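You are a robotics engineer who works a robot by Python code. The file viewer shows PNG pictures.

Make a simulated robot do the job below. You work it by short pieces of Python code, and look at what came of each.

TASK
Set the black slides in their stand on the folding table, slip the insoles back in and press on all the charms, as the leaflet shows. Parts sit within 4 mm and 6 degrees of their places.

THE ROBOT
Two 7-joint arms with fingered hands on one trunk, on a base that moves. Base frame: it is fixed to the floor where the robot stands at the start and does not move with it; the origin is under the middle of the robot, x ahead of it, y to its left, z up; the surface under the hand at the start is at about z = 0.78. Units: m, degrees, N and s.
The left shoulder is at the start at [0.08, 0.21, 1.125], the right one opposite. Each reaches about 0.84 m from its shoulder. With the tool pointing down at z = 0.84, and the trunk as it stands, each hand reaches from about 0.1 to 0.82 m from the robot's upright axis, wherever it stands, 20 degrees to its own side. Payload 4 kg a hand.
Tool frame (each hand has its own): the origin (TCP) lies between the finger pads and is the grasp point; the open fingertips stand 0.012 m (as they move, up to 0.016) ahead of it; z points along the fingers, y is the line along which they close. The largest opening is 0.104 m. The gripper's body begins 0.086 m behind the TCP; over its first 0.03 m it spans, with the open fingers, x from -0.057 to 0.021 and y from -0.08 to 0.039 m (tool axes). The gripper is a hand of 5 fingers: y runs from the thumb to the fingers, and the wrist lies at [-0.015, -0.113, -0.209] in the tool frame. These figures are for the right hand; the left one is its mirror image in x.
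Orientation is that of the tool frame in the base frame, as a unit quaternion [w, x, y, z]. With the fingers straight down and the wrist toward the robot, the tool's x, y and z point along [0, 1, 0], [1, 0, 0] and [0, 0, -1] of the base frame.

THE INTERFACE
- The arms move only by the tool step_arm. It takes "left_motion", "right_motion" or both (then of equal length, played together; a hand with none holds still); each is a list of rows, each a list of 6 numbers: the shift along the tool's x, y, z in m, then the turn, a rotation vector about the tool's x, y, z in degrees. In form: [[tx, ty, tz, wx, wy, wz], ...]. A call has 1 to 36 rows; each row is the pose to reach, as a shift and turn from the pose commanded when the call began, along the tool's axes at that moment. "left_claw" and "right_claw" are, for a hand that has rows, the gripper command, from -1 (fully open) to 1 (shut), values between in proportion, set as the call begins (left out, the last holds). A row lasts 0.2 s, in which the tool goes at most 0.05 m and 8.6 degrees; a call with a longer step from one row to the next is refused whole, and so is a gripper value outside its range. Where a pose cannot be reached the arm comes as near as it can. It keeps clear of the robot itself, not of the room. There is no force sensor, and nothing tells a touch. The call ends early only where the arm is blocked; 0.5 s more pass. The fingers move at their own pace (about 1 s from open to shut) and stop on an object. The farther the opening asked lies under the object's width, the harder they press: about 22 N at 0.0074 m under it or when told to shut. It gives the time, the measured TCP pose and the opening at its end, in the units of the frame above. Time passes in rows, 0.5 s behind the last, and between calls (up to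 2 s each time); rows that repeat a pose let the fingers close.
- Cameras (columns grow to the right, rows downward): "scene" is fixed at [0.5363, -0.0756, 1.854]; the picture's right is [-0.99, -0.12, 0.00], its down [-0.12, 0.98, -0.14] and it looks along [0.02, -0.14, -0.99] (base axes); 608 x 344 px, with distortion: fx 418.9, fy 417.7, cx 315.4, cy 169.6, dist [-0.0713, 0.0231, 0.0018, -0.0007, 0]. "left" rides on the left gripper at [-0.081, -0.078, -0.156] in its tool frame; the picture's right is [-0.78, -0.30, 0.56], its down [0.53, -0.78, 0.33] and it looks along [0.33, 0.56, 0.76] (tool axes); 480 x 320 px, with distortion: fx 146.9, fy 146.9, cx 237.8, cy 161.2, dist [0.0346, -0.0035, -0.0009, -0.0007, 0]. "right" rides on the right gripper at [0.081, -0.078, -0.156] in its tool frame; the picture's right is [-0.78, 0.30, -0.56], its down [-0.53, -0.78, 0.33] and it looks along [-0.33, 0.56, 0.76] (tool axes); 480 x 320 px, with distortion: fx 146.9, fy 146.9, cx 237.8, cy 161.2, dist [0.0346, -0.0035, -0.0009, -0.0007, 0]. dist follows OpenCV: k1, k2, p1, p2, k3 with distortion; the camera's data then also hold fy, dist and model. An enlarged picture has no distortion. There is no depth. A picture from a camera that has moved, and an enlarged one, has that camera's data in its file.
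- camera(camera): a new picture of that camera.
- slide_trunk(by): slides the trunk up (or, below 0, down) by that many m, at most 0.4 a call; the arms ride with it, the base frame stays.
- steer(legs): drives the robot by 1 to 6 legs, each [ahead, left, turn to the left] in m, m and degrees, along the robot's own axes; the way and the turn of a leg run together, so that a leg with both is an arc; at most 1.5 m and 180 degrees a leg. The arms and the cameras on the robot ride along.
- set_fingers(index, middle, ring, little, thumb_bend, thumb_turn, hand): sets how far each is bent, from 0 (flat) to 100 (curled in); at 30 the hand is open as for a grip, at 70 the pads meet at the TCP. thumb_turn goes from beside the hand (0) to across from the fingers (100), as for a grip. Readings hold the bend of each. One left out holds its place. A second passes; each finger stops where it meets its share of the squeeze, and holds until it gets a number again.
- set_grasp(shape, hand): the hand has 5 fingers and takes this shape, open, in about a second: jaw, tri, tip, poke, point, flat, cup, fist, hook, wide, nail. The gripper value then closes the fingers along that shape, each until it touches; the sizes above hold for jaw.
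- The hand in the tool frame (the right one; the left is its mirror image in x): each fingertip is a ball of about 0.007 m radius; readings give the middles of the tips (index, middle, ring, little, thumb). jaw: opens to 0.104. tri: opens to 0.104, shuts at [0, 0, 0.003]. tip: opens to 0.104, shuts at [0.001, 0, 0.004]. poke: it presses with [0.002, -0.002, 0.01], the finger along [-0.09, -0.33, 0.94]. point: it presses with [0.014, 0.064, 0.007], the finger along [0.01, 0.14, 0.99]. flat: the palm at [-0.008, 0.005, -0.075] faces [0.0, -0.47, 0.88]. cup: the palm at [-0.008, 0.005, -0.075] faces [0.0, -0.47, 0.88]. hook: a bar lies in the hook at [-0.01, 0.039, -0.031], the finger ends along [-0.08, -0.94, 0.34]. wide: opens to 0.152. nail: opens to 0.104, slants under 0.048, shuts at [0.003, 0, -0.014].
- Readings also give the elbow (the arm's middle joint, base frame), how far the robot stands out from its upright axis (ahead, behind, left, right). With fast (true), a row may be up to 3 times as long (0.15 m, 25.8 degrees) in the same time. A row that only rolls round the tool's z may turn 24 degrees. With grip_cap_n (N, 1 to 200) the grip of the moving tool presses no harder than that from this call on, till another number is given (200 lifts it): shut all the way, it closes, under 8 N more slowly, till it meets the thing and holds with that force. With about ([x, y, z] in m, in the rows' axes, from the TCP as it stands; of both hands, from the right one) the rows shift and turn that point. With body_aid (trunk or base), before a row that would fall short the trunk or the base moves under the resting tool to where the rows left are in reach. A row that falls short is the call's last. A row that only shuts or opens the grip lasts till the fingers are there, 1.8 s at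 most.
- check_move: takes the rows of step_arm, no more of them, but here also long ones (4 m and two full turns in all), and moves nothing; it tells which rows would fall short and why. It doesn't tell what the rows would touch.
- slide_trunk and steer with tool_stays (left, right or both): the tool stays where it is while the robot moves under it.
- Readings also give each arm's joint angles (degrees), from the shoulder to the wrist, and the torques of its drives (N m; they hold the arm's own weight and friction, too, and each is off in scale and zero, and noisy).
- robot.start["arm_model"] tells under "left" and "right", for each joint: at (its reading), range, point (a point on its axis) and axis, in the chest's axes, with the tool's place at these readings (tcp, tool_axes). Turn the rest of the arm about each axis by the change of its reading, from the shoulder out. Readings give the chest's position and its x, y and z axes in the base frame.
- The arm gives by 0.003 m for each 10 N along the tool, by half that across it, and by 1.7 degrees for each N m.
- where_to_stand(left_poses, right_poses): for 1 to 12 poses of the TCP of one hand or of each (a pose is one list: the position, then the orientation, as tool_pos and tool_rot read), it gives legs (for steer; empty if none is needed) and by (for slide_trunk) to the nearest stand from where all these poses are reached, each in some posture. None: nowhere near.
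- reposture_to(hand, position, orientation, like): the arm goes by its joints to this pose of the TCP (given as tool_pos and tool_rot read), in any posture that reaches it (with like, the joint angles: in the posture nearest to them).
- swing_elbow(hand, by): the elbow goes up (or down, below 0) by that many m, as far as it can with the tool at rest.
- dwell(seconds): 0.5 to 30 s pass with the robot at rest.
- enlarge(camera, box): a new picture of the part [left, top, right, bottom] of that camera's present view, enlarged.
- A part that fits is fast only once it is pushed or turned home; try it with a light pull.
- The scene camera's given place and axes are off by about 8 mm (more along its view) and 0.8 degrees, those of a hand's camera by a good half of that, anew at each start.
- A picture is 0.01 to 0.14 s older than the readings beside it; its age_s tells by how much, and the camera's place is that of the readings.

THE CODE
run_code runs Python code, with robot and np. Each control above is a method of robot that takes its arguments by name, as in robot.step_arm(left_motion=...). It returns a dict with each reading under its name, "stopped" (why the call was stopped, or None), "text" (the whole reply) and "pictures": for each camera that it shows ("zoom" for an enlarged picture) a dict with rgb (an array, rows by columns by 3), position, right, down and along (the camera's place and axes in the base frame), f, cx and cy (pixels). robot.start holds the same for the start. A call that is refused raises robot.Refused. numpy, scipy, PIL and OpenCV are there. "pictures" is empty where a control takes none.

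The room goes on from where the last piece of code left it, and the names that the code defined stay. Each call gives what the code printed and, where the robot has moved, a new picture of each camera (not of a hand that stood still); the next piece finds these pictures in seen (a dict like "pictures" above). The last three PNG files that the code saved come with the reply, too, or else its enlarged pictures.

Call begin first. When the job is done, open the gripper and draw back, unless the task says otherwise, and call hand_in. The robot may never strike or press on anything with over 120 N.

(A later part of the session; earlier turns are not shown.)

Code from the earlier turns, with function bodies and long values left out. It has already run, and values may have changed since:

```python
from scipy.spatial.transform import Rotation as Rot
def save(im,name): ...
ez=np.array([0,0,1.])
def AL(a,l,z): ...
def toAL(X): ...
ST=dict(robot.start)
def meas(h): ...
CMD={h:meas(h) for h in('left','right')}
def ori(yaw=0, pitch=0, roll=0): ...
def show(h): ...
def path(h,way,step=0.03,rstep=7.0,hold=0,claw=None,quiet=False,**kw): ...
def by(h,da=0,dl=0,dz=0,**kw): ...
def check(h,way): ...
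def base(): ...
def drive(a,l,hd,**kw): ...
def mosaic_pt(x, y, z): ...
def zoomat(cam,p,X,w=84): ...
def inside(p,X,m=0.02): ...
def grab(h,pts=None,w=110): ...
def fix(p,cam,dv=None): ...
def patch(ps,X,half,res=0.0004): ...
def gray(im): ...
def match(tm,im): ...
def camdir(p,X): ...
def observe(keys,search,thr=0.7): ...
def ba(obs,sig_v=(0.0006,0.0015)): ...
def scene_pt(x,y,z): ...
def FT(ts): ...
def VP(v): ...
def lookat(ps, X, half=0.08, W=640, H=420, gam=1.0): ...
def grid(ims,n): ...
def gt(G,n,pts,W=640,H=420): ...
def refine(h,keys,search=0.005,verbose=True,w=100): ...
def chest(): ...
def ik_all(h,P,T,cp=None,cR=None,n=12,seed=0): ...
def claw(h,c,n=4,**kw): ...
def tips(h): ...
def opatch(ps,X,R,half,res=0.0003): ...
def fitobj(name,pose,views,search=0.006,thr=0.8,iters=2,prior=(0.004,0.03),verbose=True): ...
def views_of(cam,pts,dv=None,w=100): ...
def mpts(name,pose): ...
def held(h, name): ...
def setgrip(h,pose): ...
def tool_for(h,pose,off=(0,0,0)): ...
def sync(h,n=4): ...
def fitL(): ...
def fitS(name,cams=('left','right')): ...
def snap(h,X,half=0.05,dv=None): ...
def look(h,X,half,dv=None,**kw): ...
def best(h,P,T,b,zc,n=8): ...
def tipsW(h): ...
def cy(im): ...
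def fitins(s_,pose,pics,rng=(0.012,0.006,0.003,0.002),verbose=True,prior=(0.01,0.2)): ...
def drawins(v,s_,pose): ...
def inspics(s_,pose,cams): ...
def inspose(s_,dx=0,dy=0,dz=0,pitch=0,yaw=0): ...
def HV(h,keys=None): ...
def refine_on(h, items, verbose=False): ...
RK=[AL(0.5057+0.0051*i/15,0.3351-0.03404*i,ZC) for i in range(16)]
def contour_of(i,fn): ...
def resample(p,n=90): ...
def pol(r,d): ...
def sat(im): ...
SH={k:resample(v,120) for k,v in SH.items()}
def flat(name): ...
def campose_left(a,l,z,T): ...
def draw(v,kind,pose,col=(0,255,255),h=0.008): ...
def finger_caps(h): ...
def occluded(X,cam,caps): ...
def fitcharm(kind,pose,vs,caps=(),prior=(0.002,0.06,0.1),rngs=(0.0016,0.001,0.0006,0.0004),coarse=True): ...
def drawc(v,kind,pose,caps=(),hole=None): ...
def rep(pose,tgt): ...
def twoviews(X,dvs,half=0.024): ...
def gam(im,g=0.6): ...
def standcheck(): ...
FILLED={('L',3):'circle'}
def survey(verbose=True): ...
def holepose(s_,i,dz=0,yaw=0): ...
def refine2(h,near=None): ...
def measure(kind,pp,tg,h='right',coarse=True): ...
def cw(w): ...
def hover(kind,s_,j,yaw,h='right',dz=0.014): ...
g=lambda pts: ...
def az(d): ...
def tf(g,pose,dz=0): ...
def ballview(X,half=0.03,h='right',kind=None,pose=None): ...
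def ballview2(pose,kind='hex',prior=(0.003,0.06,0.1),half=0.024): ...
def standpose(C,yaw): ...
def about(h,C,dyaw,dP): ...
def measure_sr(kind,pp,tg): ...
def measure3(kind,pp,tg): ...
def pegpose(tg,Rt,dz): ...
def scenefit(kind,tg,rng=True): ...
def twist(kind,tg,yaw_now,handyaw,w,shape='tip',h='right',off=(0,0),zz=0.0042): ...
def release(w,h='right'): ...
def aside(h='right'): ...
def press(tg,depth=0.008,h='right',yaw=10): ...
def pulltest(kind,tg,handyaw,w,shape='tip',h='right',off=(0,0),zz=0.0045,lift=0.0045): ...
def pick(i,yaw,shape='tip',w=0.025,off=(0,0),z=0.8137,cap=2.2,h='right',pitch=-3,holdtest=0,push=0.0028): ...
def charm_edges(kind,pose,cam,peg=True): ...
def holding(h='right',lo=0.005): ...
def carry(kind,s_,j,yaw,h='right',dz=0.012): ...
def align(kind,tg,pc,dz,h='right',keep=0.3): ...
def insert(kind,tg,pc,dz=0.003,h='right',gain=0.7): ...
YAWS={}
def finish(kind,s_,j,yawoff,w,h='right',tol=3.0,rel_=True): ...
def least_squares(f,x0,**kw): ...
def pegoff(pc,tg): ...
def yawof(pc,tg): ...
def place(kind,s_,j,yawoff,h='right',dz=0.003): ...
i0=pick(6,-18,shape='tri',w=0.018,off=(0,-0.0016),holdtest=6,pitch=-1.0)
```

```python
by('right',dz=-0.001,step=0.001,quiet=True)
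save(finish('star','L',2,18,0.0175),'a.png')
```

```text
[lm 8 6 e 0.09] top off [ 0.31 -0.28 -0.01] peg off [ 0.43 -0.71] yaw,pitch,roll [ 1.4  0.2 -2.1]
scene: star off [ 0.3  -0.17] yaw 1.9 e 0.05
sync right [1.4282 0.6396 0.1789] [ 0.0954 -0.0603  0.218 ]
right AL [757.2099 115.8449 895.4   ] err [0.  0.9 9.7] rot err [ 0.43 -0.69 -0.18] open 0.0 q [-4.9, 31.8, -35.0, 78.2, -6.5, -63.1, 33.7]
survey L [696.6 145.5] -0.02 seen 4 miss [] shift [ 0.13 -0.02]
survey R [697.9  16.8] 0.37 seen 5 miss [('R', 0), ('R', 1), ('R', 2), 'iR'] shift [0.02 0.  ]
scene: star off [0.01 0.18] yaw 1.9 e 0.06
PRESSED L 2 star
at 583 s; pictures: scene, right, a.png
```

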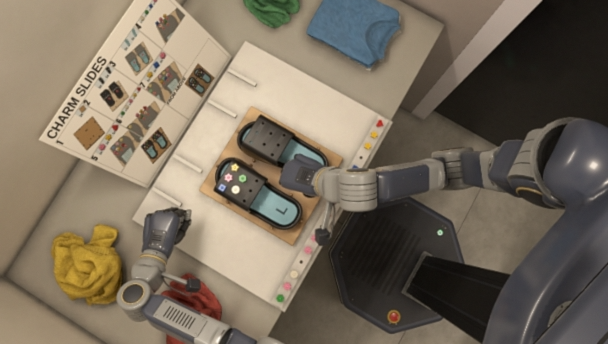

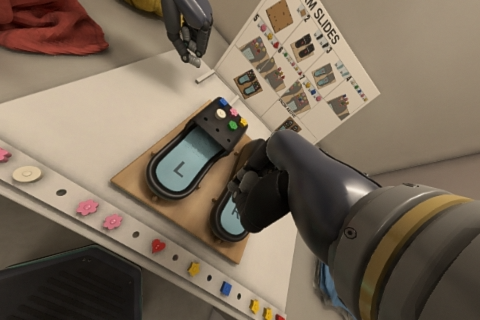

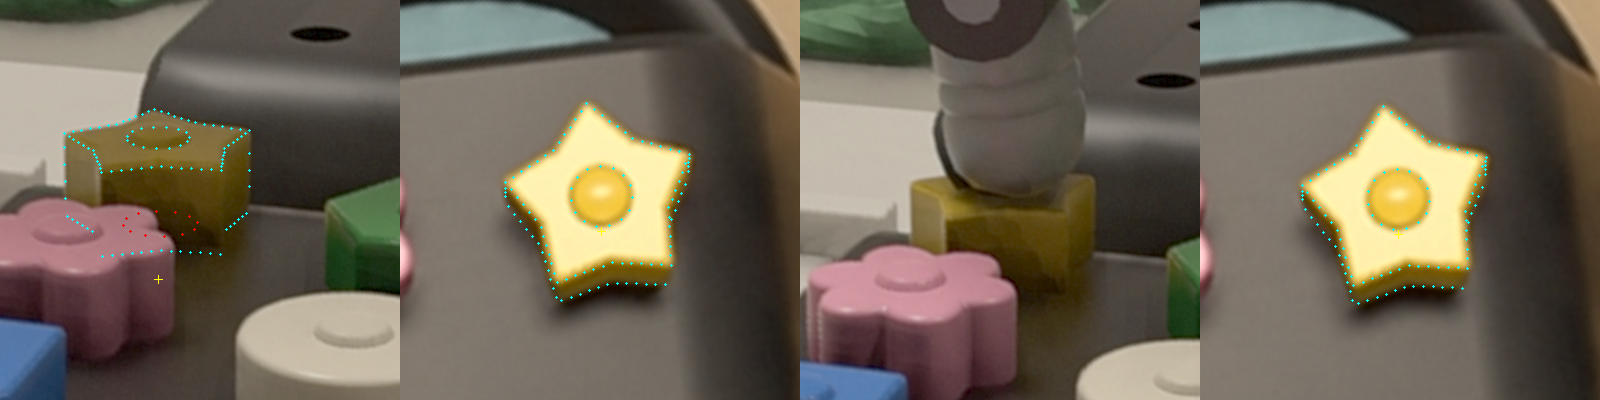

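```python
save(pick(5,0,w=0.0225,holdtest=0,pitch=-1.5),'b.png')
tg,pc=place('flower','L',5,30)
```

```text
sync right [ 0.0611  0.8986 -0.4   ] [-0.2421 -0.133  -0.3278]
pick corr [-0.27  0.76  0.  ] e 0.11 open 0.0243 [ 0.2811 -0.1246  0.949 ]
right AL [507.2074 164.1643 813.6   ] err [ 0.1 -1.3 -0.1] rot err [0.03 0.1  0.09] open 0.0243 q [-19.8, 6.7, -47.3, 95.4, -30.2, -83.8, 65.9]
closed 0.0171 [[-0.4, 14.0, 3.9], [-0.4, -16.5, 3.1]]
right AL [508.0008 165.5997 812.3   ] err [0.9 0.2 1.4] rot err [0.13 0.04 0.25] open 0.0175 q [-19.8, 6.8, -47.3, 95.0, -30.2, -83.6, 66.1]
in hand 0.0175 e 0.14 top off [-0.18 -0.05 -4.5 ] peg off [-0.44 -0.02] yaw,pitch,roll [-2.9  1.1  0. ]
right AL [697.7185 174.9227 897.5   ] err [ 1.7  1.1 -0.2] rot err [ 0.02 -0.04  0.  ] open 0.0175 q [-6.5, 35.6, -39.4, 80.1, 11.1, -70.8, 18.0]
[lm 4 2 e 0.11] top off [ 0.74  0.15 10.46] peg off [0.47 0.5 ] yaw,pitch,roll [1.5 0.2 2.1]
[lm 4 2 e 0.11] top off [-0.02 -0.09  8.01] peg off [-0.13 -0.16] yaw,pitch,roll [ 0.8  0.6 -0. ]
right AL [697.268  173.2002 890.1   ] err [ 1.9 -0.5 -0.1] rot err [0.07 0.26 0.05] open 0.0175 q [-7.4, 35.1, -40.0, 79.5, 8.4, -70.5, 20.1]
[lm 4 2 e 0.12] top off [-0.15  0.43  3.03] peg off [-0.14  0.34] yaw,pitch,roll [ 0.3  0.2 -0.4]
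at 601 s; pictures: scene, right, b.png, a.png
```

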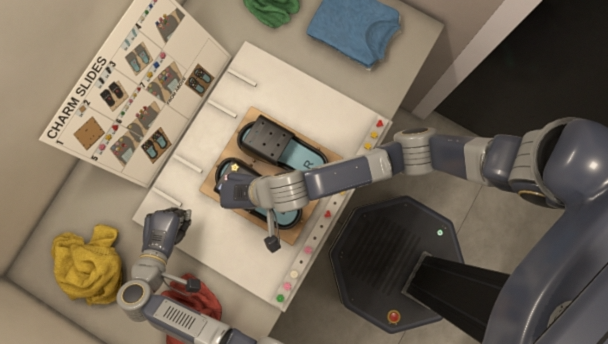

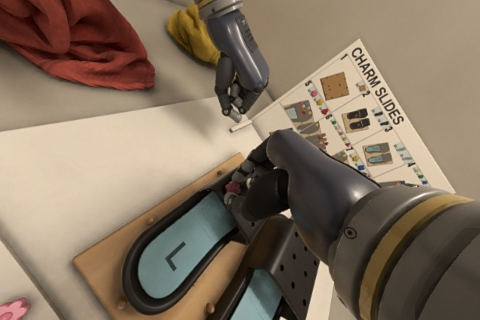

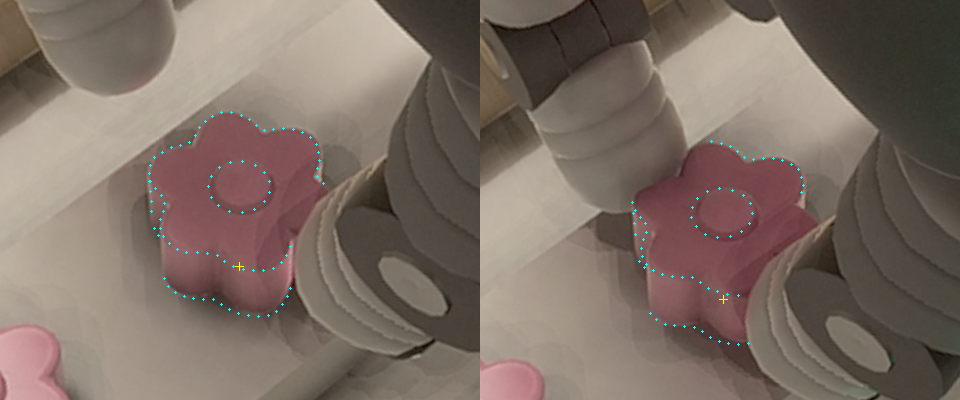

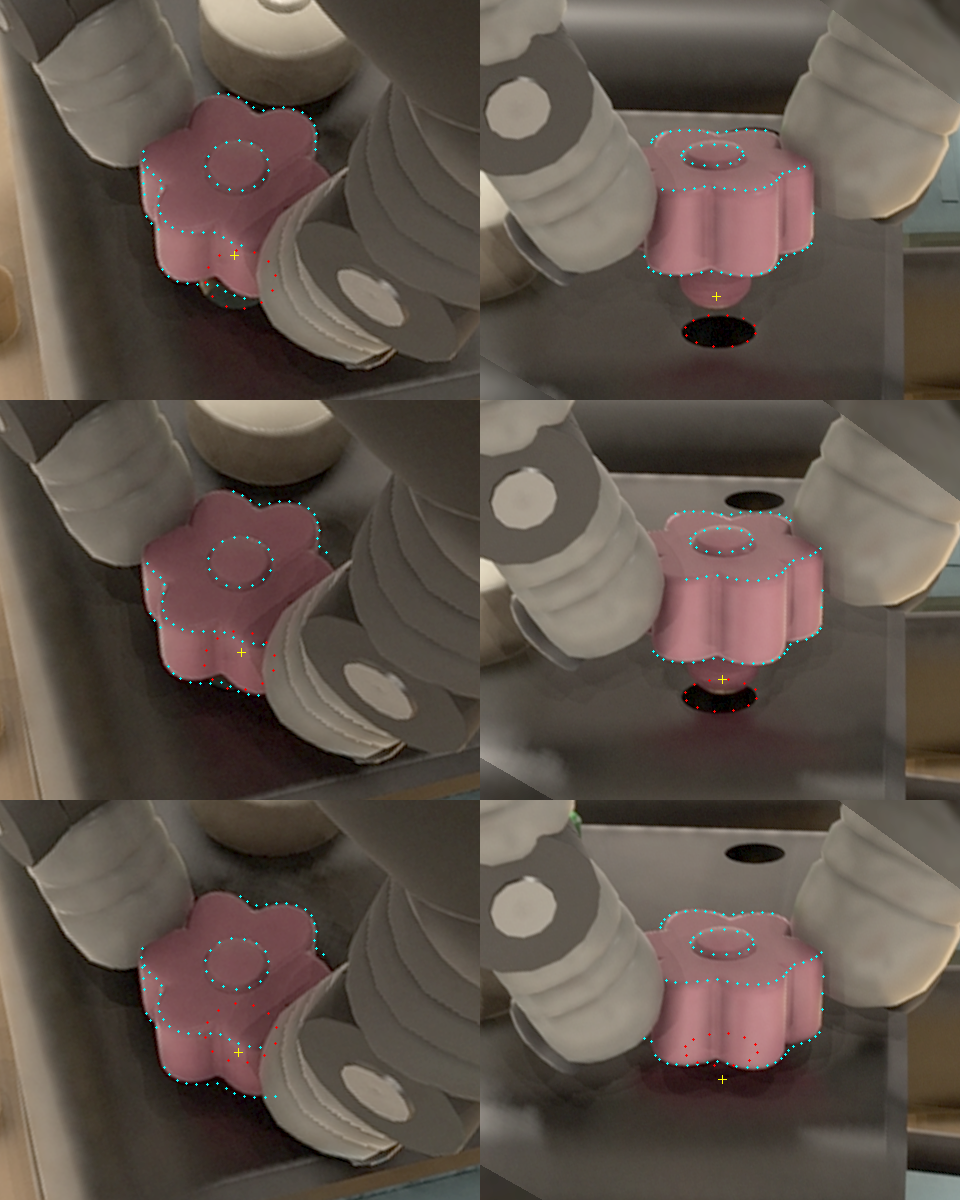

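```python
by('right',dz=-0.0006,step=0.001,quiet=True)
im=finish('flower','L',5,30,0.021); save(im,'c.png')
assert im.shape[1]==1600
save(pick(9,-18,shape='tri',w=0.018,off=(0,-0.0016),holdtest=4,pitch=-1.0),'b.png')
```

```text
[lm 4 3 e 0.08] top off [-1.8  -2.25  1.78] peg off [-2.14 -1.91] yaw,pitch,roll [11.8  0.1  2.3]
scene: flower off [-1.95 -0.1 ] yaw 2.3 e 0.07
NOT PRESSED
Traceback (most recent call last):
  File "code100", line 4, in <module>
    assert im.shape[1]==1600
           ^^^^^^^^^^^^^^^^^
AssertionError
at 606 s; pictures: scene, right, c.png
```

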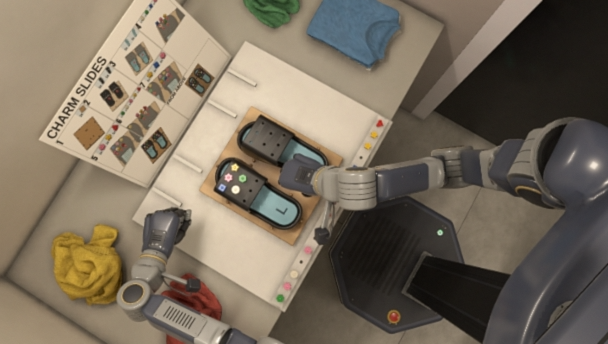

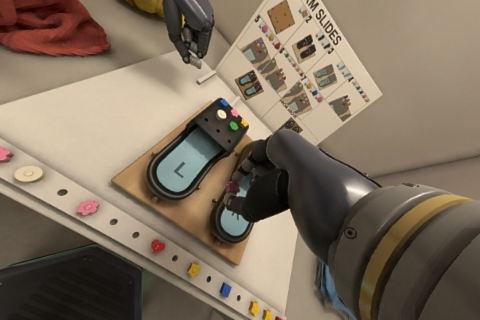

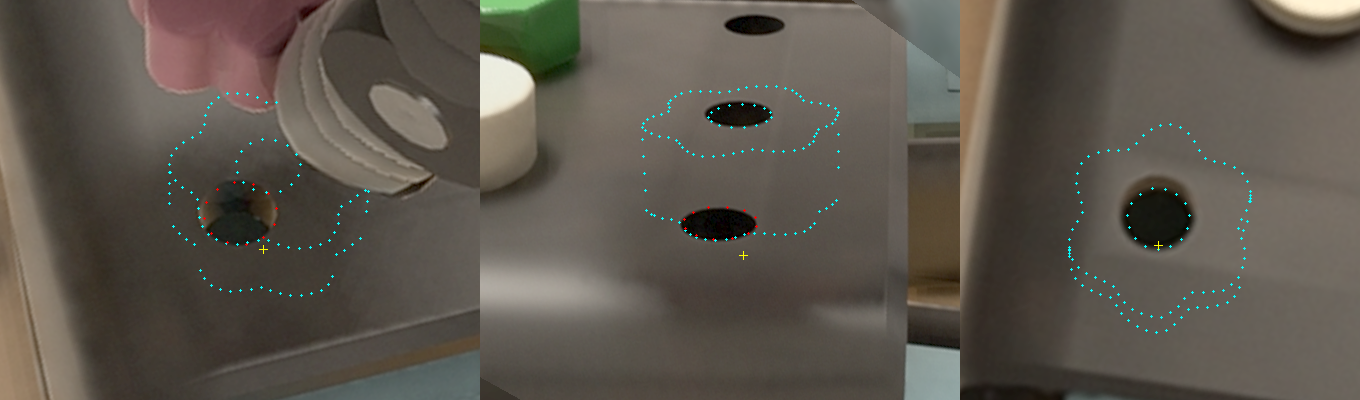

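```python
print(ST['right_opening'],tips('right')[[0,4]],ST['right_bend'])
del FILLED['L',5]
pp=held('right','c'); v1=look('right',pp[0],0.024,W=480,H=400); v2=look('left',pp[0],0.024,W=480,H=400)
claw('right',1,n=3,grip_cap_n=2.2)
print(ST['right_opening'],tips('right')[[0,4]],ST['right_bend'])
v3=look('right',pp[0],0.024,W=480,H=400)
save(gam(grid([v1,v2,v3],3)),'a.png')
```

```text
0.0183 [[-0.0003  0.0149  0.0043]
 [ 0.0001 -0.017   0.0033]] [63.0, 95.0, 97.0, 99.0, 62.0, 100.0]
0.0101 [[ 0.0006  0.014   0.0046]
 [-0.0001 -0.0147  0.003 ]] [63.0, 95.0, 97.0, 98.0, 65.0, 100.0]
at 607 s; pictures: scene, right, a.png
```

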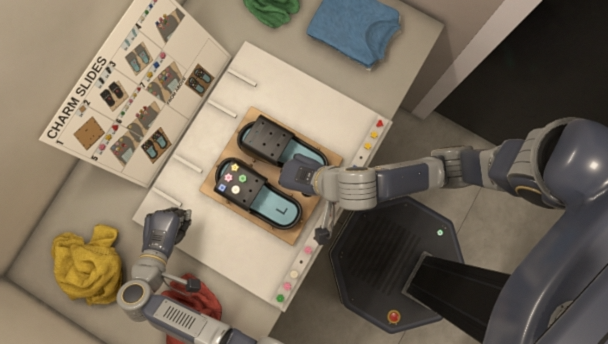

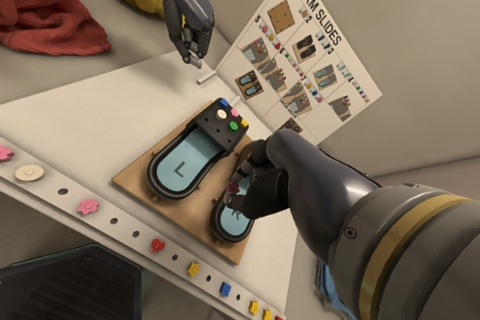

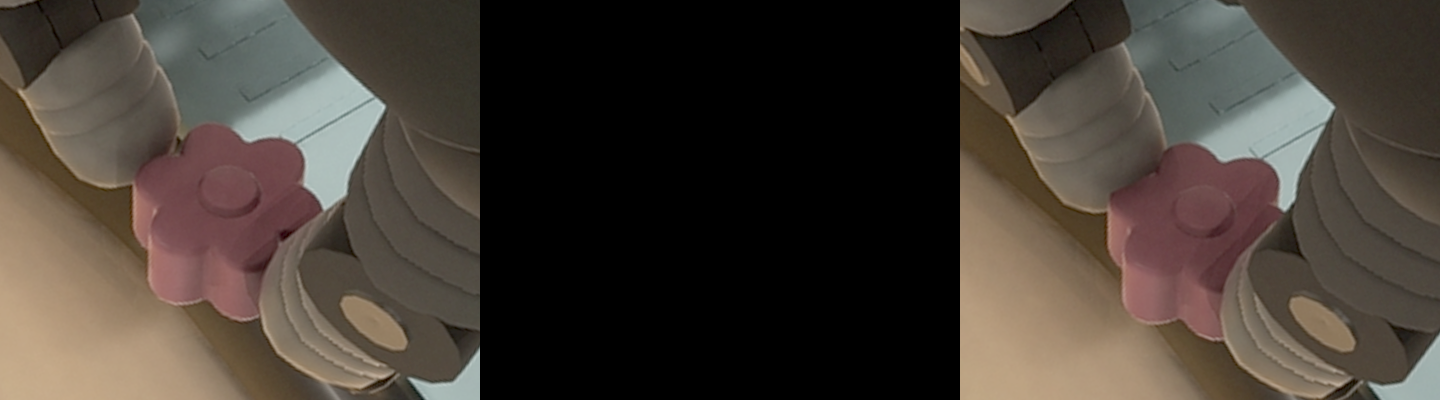

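```python
def carry(kind,s_,j,yaw,h='right',dz=0.012):
    tg=holepose(s_,j,0,yaw); P,T=CMD[h]; P1,T1=tool_for(h,tg,(0,0,0.03)); way=[]
    if P[2]<0.89:
        by(h,dz=0.009,step=0.003,quiet=True); holding(h)
        P0=P.copy(); P0[2]=0.905; Pm=P0+(P1-P0)*0.35; Pm[2]=max(P1[2],0.915)
        Tm=T@Rot.from_rotvec(Rot.from_matrix(T.T@T1).as_rotvec()*0.35).as_matrix(); way=[(P0,T),(Pm,Tm)]
    path(h,way+[(P1,T1)],step=0.025,rstep=6,quiet=True); holding(h)
    path(h,[tool_for(h,tg,(0,0,dz))],step=0.006,hold=1)
    pc,im=measure(kind,held(h,'c'),tg,h); setgrip(h,pc)
    return tg,pc,im
def finish(kind,s_,j,yawoff,w,h='right',tol=3.0,rel_=True):
    tg=holepose(s_,j,0,yawoff); YAWS[s_,j]=yawoff; FILLED[s_,j]=kind
    if rel_:
        for k in range(2):
            claw(h,cw(w+0.003*k),n=3); print('open',ST[h+'_opening'],end=' ')
            pc,im=measure(kind,(tg[0]+ez*0.001,tg[1]),tg,h)
            if (pc[0]-tg[0])[2]<0.0013: break
        else: print('NOT DROPPED'); return im
        by(h,dz=0.012,step=0.003,quiet=True); by(h,dz=0.02,step=0.01,quiet=True)
    pc,im=measure(kind,tg,tg,h); dz=(pc[0]-tg[0])[2]
    aside(h); survey(False); tg=holepose(s_,j,0,yawoff)
    X,yaw,i0=scenefit(kind,tg)
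    if kind=='circle': yaw=0
    if abs(yaw)<tol and dz<0.002 and np.linalg.norm(X-tg[0])<0.0012:
        i1=press(tg,0.009,h); aside(h); survey(); tg=holepose(s_,j,0,yawoff); X,yaw,i2=scenefit(kind,tg); print('PRESSED',s_,j,kind)
        return np.hstack([im[:,480:],i0,i1,i2])[:,80:]
    print('NOT PRESSED'); return np.hstack([im,i0])
tg,pc=place('flower','L',5,30)
```

```text
right AL [696.2671 173.7464 899.9   ] err [0.7 0.5 0.7] rot err [ 0.44  0.07 -0.03] open 0.0125 q [-7.2, 35.5, -39.7, 80.8, 8.8, -71.5, 20.4]
[lm 4 2 e 0.12] top off [-0.82  0.31 12.24] peg off [-1.22  0.5 ] yaw,pitch,roll [0.9 1.2 1.8]
[lm 4 2 e 0.11] top off [0.07 0.44 7.36] peg off [-0.18  1.2 ] yaw,pitch,roll [-0.9 -0.7  3.8]
[lm 4 2 e 0.11] top off [ 0.74 -0.33  7.9 ] peg off [ 0.59 -0.22] yaw,pitch,roll [-0.3  0.4  0.8]
right AL [697.0367 172.2273 891.5   ] err [ 1.  -0.3  0.8] rot err [0.03 0.17 0.09] open 0.0116 q [-8.2, 35.2, -41.3, 79.8, 4.6, -71.1, 21.3]
[lm 4 2 e 0.09] top off [ 0.84 -0.8   2.92] peg off [0.25 0.39] yaw,pitch,roll [ 1.5 -0.6  6.3]
at 614 s; pictures: scene, right, a.png
```

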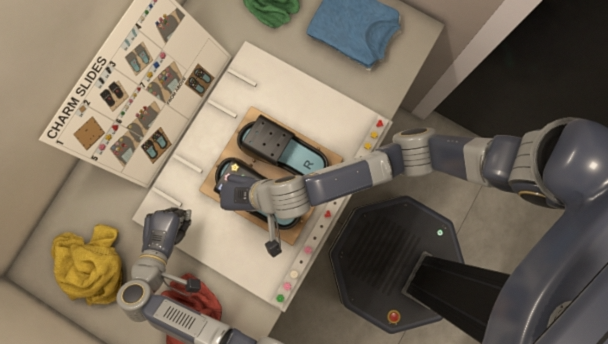

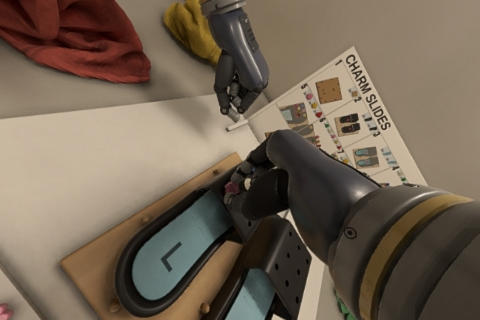

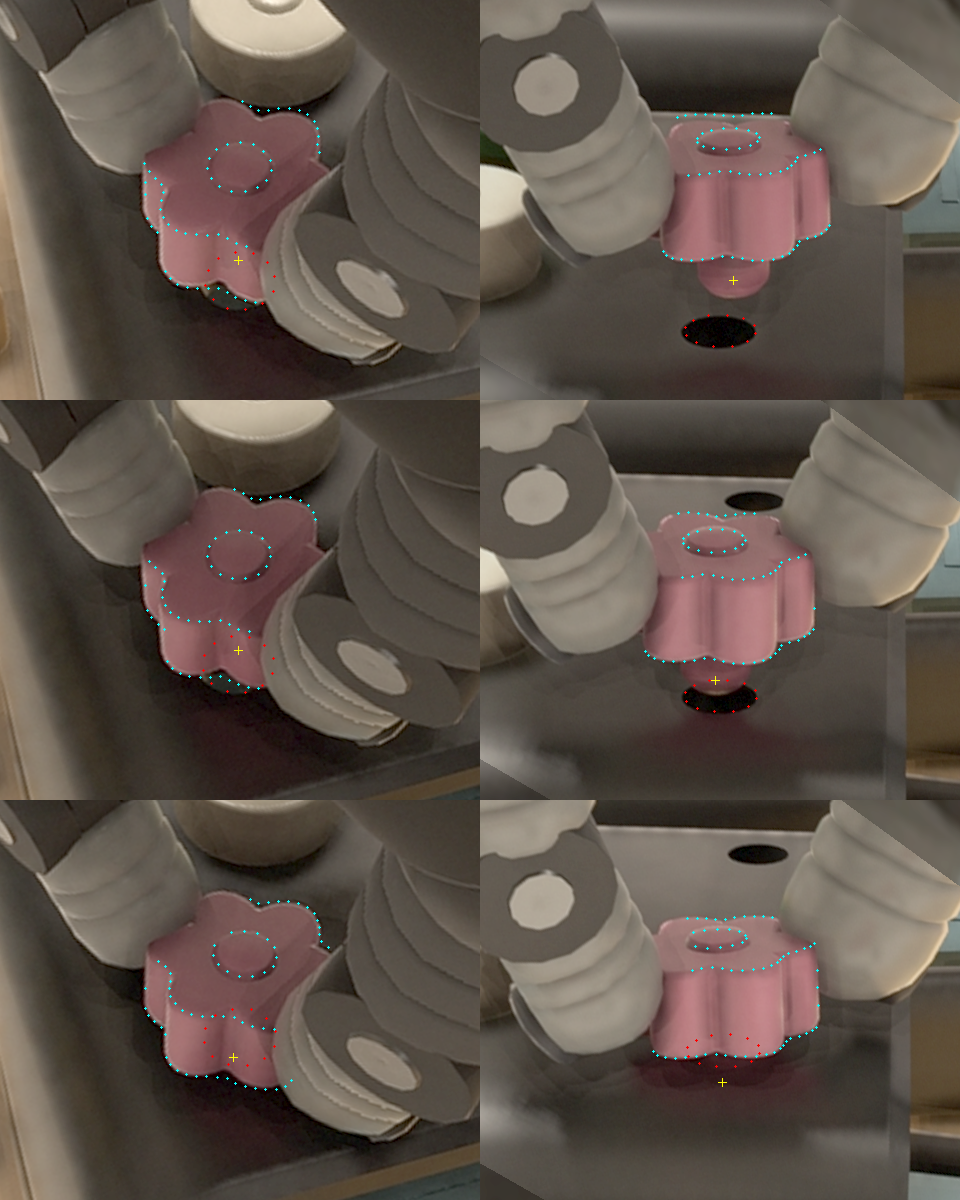

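```python
by('right',dz=-0.0008,step=0.001,quiet=True)
im=finish('flower','L',5,30,0.0245); save(im,'c.png')
assert im.shape[1]==1600
save(pick(9,-18,shape='tri',w=0.018,off=(0,-0.0016),holdtest=4,pitch=-1.0),'b.png')
```

```text
open 0.026 [lm 4 2 e 0.13] top off [-0.1   0.05  0.32] peg off [-0.03  0.33] yaw,pitch,roll [ 0.9 -1.   1. ]
[lm 4 2 e 0.13] top off [-0.05  0.24  0.22] peg off [-0.03  0.22] yaw,pitch,roll [-0.2 -0.  -0.1]
scene: flower off [0.02 0.45] yaw -0.2 e 0.09
sync right [0.8801 1.0222 0.2122] [0.1544 0.2897 0.3299]
right AL [698.5041 170.3573 895.5   ] err [ 1.4 -0.6  9.8] rot err [ 0.69 -0.95 -0.25] open 0.0001 q [-10.4, 29.8, -41.9, 83.2, -13.0, -69.9, 45.9]
survey L [696.8 145.7] -0.02 seen 3 miss [] shift [0.31 0.25]
survey R [698.   16.8] 0.37 seen 5 miss [('R', 0), ('R', 1), ('R', 2), 'iR'] shift [0.06 0.06]
scene: flower off [0.36 0.64] yaw -0.2 e 0.09
PRESSED L 5 flower
sync right [-1.3004 -0.3584 -0.6   ] [-0.3008 -0.1849 -0.0408]
pick corr [-1.74 -1.15  0.  ] e 0.11 open 0.0192 [ 0.1587 -0.1334  0.9641]
right AL [506.7284  28.087  813.4   ] err [ 0.8 -0.3 -0.3] rot err [0.18 0.14 0.11] open 0.0192 q [-2.8, -15.8, -38.3, 109.6, -41.5, -75.8, 58.5]
closed 0.0118 [[9.5, 13.1, 4.4], [-8.3, 12.0, 3.6], [0.1, -13.4, 3.5]]
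right AL [508.4548  29.3829 813.8   ] err [2.5 0.9 2.9] rot err [ 0.38 -0.5  -0.04] open 0.0122 q [-2.8, -15.9, -38.2, 109.5, -41.8, -75.4, 58.8]
in hand 0.0127 e 0.08 top off [-2.6  -0.92 -1.74] peg off [-1.54 -0.82] yaw,pitch,roll [-2.6 -5.   0.4]
in hand 0.0128 e 0.08 top off [-2.84 -0.57 -0.99] peg off [-1.77 -0.39] yaw,pitch,roll [-1.6 -5.   0.7]
at 647 s; pictures: scene, right, c.png, b.png
```

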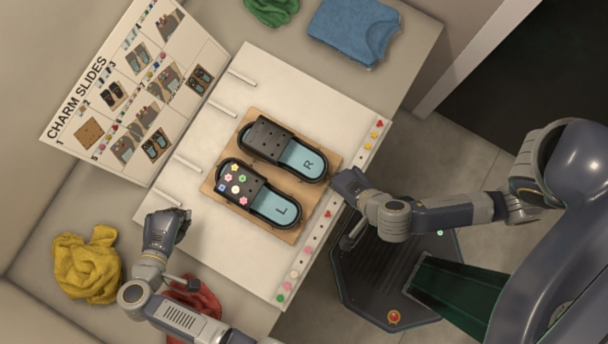

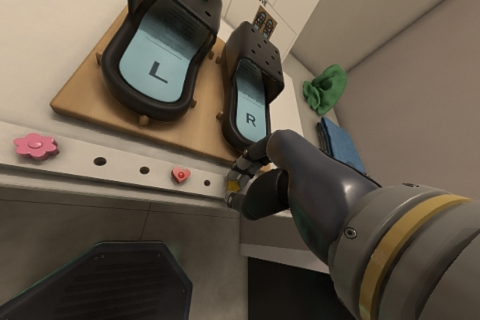

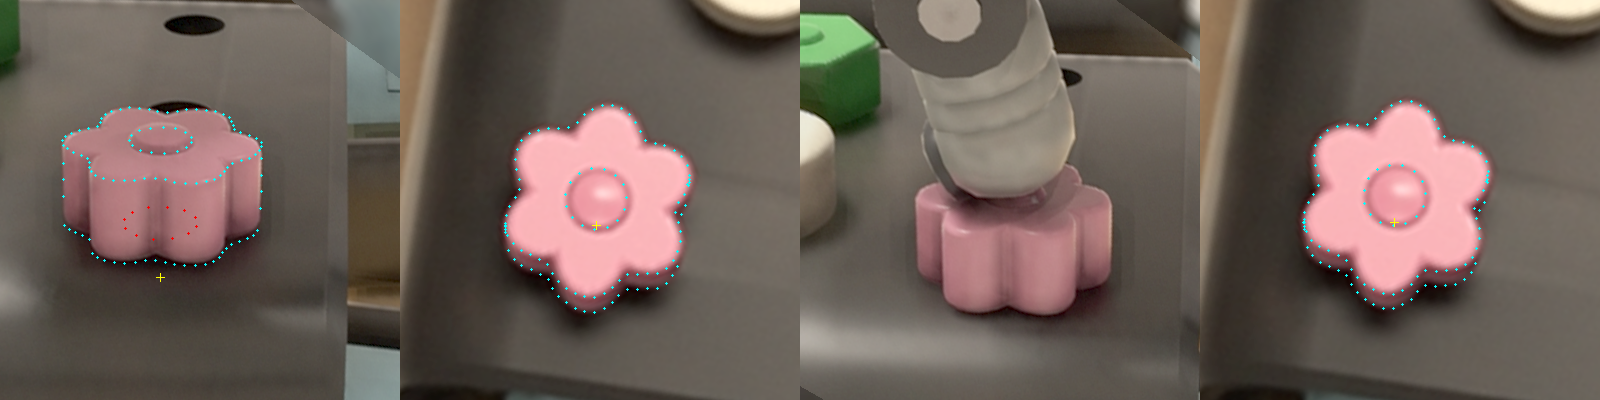

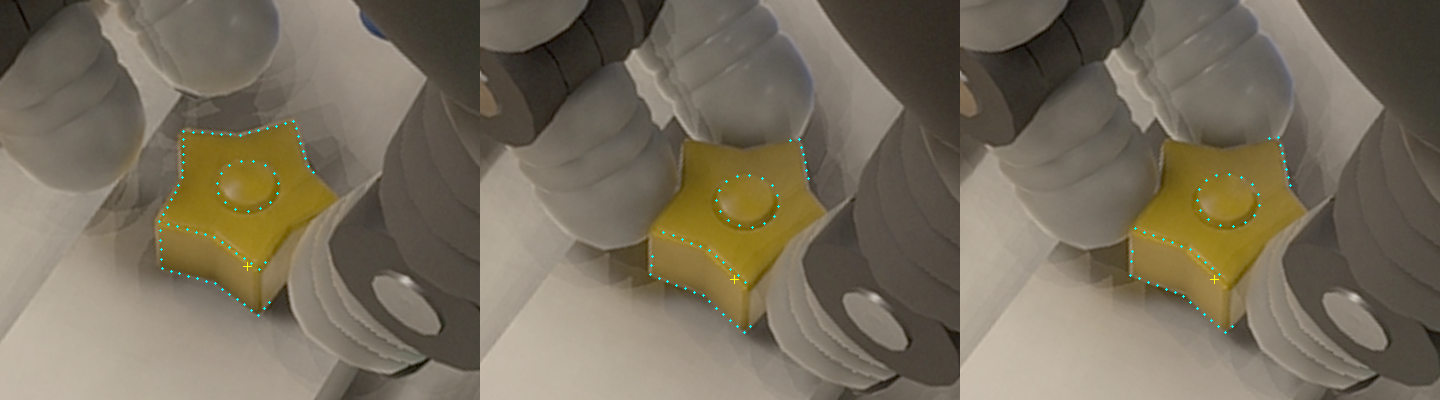

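```python
def finger_caps(h):
    P,T=meas(h); tp=tips(h); out=[]
    for i in ([0,4] if ST[h+'_shape'] in('tip','nail') else [0,1,4]):
        sg=-1 if i==4 else 1
        out.append((P+T@tp[i],P+T@(tp[i]+np.array([0,sg*0.009,-0.022])),0.0088 if i==4 else (0.0066 if ST[h+'_shape']=='tri' else 0.0078)))
    return out
align.__defaults__=('right',0.5)
tg,pc=place('star','L',6,18)
```

```text
right AL [697.1172 144.456  897.2   ] err [ 2.9 -0.1 -2. ] rot err [ 0.68  0.15 -0.14] open 0.0128 q [-10.8, 35.3, -39.8, 81.2, -6.3, -83.5, 49.9]
[lm 5 4 e 0.09] top off [-0.29  0.04 11.6 ] peg off [-0.17  0.4 ] yaw,pitch,roll [-1.9 -1.   1.5]
[lm 5 4 e 0.09] top off [-0.18 -1.11  8.7 ] peg off [-0.26 -1.05] yaw,pitch,roll [-1.2  0.3  0.4]
[lm 5 4 e 0.09] top off [0.53 0.56 7.96] peg off [0.58 0.6 ] yaw,pitch,roll [-0.5 -0.3  0.1]
right AL [696.9617 144.0612 890.2   ] err [ 2.6 -0.8  0.2] rot err [ 0.53  0.28 -0.37] open 0.0128 q [-10.2, 34.8, -40.4, 80.5, -5.7, -81.7, 47.0]
[lm 4 4 e 0.11] top off [-0.32 -0.14  3.94] peg off [-0.19  0.15] yaw,pitch,roll [-0.4 -1.   1.2]
at 655 s; pictures: scene, right, a.png
```

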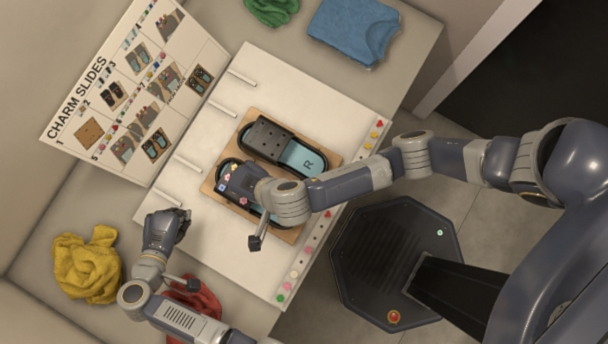

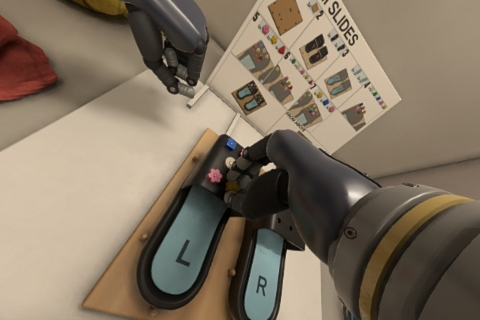

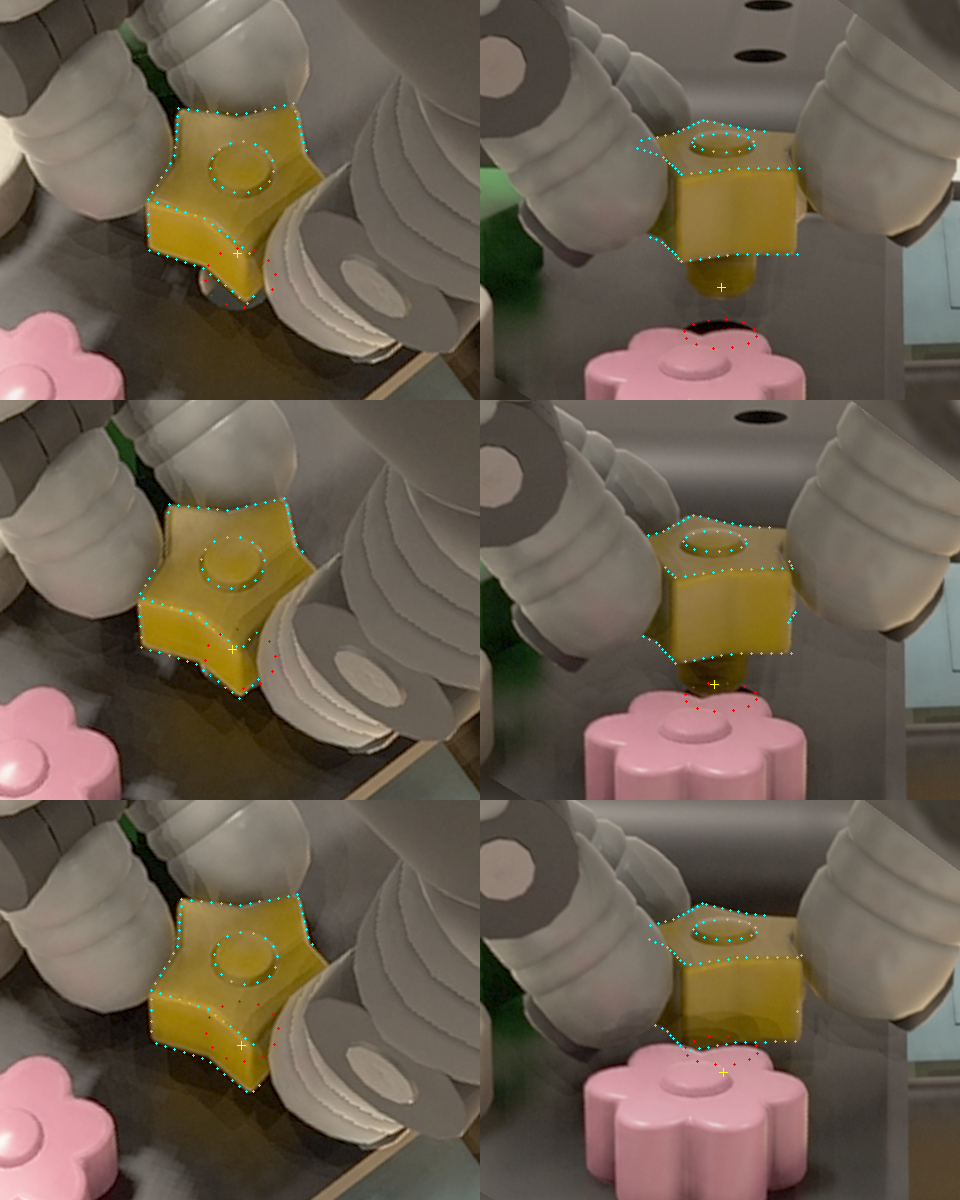

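```python
by('right',dz=-0.0015,step=0.001,quiet=True)
im=finish('star','L',6,18,0.0185); save(im,'c.png')
p=SH['heart']*1000
for sg in (1,-1):
    k=(p[:,0]>-6.5)&(p[:,0]<-0.5)&(p[:,1]*sg<0); q=p[k]; u,s_,vt=np.linalg.svd(q-q.mean(0)); n=vt[1]*np.sign(-vt[1]@q.mean(0)); ang_=np.degrees(np.arctan2(n[1],n[0]))
    xd=np.array([-n[1],n[0]]); top_=p[p@n>(p@n).max()-0.15].mean(0)
    print('yaw',round(ang_,1),'lobe y',round(top_@n,2),'x',round(top_@xd,2),'flat y',round(q.mean(0)@n,2),'flat x range',np.round([(q@xd).min(),(q@xd).max()],1))
a,l,_=toAL(RK[7]); hp=holepose('L',7)[0]
print(check('right',[(AL(a,l,0.92),ori(47)),(AL(a,l,0.811),ori(47)),(AL(a,l,0.92),ori(47)),(AL(0.6,0.11,0.92),ori(90)),(hp+ez*0.03,ori(137)),(hp,ori(137))])[:300])
```

```text
open 0.0168 [lm 5 4 e 0.09] top off [-0.14  0.4   0.17] peg off [0.01 0.05] yaw,pitch,roll [-0.6 -0.2 -1.8]
[lm 5 3 e 0.08] top off [0.01 0.46 0.15] peg off [-0.14  0.04] yaw,pitch,roll [-1.1  1.3 -1.7]
scene: star off [-0.19  0.34] yaw -0.0 e 0.06
sync right [ 2.2051 -1.0571 -1.2544] [ 0.444  -0.1016 -0.0746]
right AL [697.803  143.8818 894.5   ] err [0.4 0.7 8.8] rot err [ 0.2  -0.83  0.05] open 0.0 q [-3.8, 27.5, -44.9, 87.1, -11.5, -69.6, 42.4]
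survey L [696.9 145.7] -0.02 seen 2 miss [] shift [0.04 0.04]
survey R [698.   16.8] 0.37 seen 5 miss [('R', 0), ('R', 1), ('R', 2), 'iR'] shift [0.01 0.02]
scene: star off [0.21 0.26] yaw -0.1 e 0.06
PRESSED L 6 star
yaw 43.3 lobe y 10.65 x 1.53 flat y -5.91 flat x range [-4.9  3.2]
yaw -43.2 lobe y 10.32 x -1.21 flat y -6.09 flat x range [-2.7  5.4]
every row is in reach
right fingertips at the last pose, as now bent (base frame): [[0.683, -0.169, 0.882], [0.696, -0.169, 0.932], [0.711, -0.166, 0.94], [0.723, -0.162, 0.947], [0.682, -0.175, 0.926]]
at 674 s; pictures: scene, right, c.png
```

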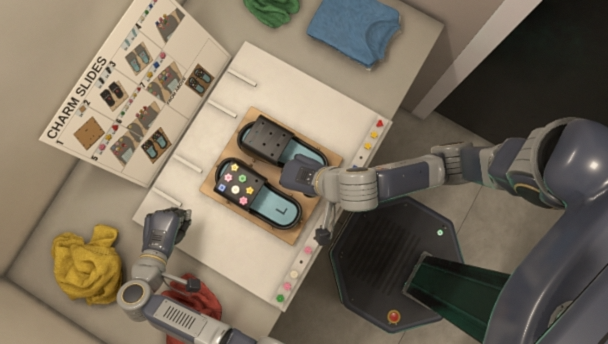

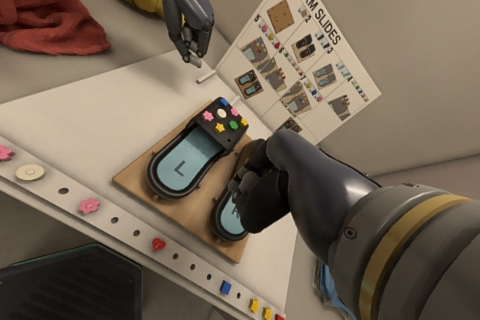

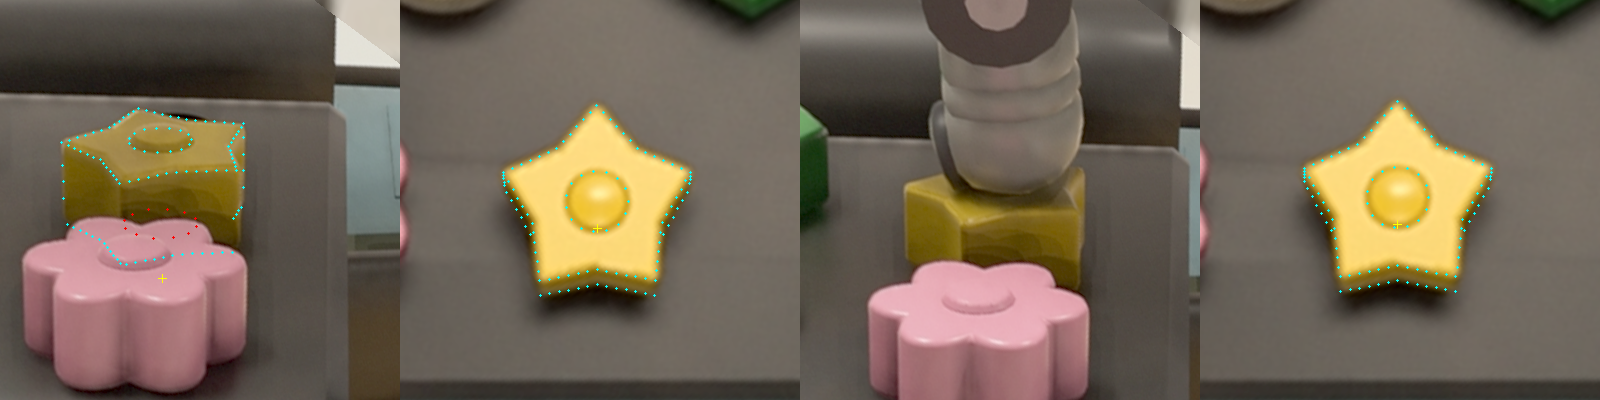

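```python
save(pick(7,43,w=0.023,off=(0.0013,0.0019),holdtest=8,pitch=-1.0,z=0.8142),'b.png')
```

```text
sync right [ 0.3928 -0.3875  1.8667] [-0.3159  0.1764 -0.2282]
pick corr [ 1.9  -1.48  0.  ] e 0.07 open 0.0216 [ 0.1593 -0.1083  0.965 ]
right AL [506.9578  99.2835 814.5   ] err [-2.9  1.3  0.3] rot err [0.34 0.05 0.3 ] open 0.0216 q [14.2, -15.2, -39.3, 109.2, 5.0, -61.5, -23.6]
closed 0.0111 [[0.0, 13.4, 4.6], [0.5, -16.3, 2.4]]
right AL [509.2585  98.7573 814.2   ] err [-0.6  0.8  2.8] rot err [ 0.21 -0.04  0.29] open 0.0114 q [14.2, -14.9, -39.4, 109.0, 5.0, -61.7, -23.4]
in hand 0.0114 e 0.05 top off [ 0.49 -1.03 -0.88] peg off [ 0.59 -0.7 ] yaw,pitch,roll [ 0.9 -0.5  1.4]
in hand 0.0124 e 0.05 top off [ 0.81 -0.96 -0.61] peg off [ 0.74 -0.72] yaw,pitch,roll [1.6 0.2 0.9]
at 692 s; pictures: scene, right, b.png
```

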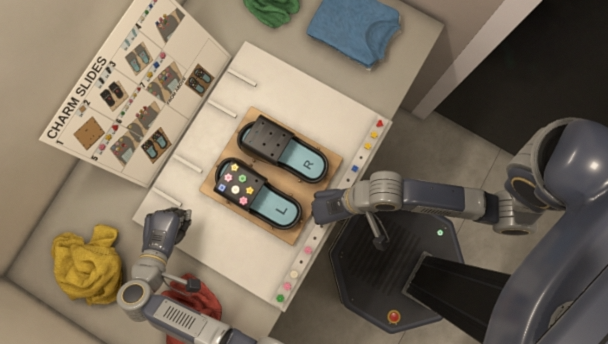

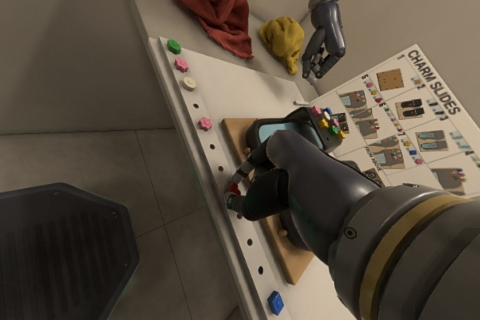

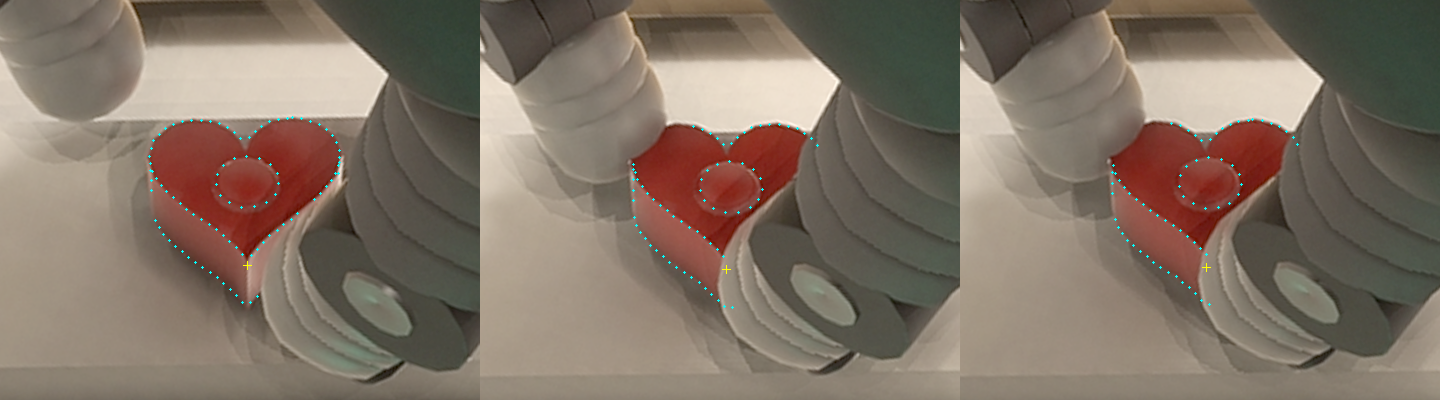

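```python
def precheck(s_,j,yaw,h='right'):
    tg=holepose(s_,j,0,yaw); P,T=CMD[h]; P1,T1=tool_for(h,tg,(0,0,0.03)); P0=P.copy(); P0[2]=0.905; Pm=P0+(P1-P0)*0.35; Pm[2]=max(P1[2],0.915)
    Tm=T@Rot.from_rotvec(Rot.from_matrix(T.T@T1).as_rotvec()*0.35).as_matrix()
    txt=check(h,[(P0,T),(Pm,Tm),(P1,T1),tool_for(h,tg)]); print(txt[:250]); return txt.startswith('every')
if precheck('L',7,90):
    tg,pc=place('heart','L',7,90); print(toAL(ST['right_elbow']),ST['stands out'])
```

```text
every row is in reach
right fingertips at the last pose, as now bent (base frame): [[0.681, -0.154, 0.883], [0.695, -0.167, 0.939], [0.711, -0.166, 0.946], [0.723, -0.162, 0.953], [0.691, -0.181, 0.884]]
right AL [693.7525 120.0937 898.4   ] err [-1.9  0.6 -1.2] rot err [ 0.1   0.14 -0.03] open 0.0124 q [-7.4, 64.3, -39.9, 28.6, 71.8, -98.3, -105.9]
[lm 5 3 e 0.09] top off [ 1.92  3.5  10.45] peg off [2.09 3.12] yaw,pitch,roll [ 0.1  1.8 -0.8]
[lm 7 2 e 0.08] top off [0.3  0.47 8.67] peg off [0.47 0.24] yaw,pitch,roll [ 0.4  1.1 -0.8]
right AL [692.5126 116.1742 890.9   ] err [-0.9  0.2 -0.6] rot err [ 0.22 -0.14  0.23] open 0.0124 q [-6.6, 63.0, -39.6, 29.3, 71.8, -97.9, -106.9]
[lm 6 2 e 0.07] top off [-0.3   0.07  3.09] peg off [0.25 0.38] yaw,pitch,roll [ 0.6 -1.5 -2.6]
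[ 0.5158 -0.0964  1.1001] [0.692, 0.27, 0.416, 0.281]
at 701 s; pictures: scene, right, a.png
```

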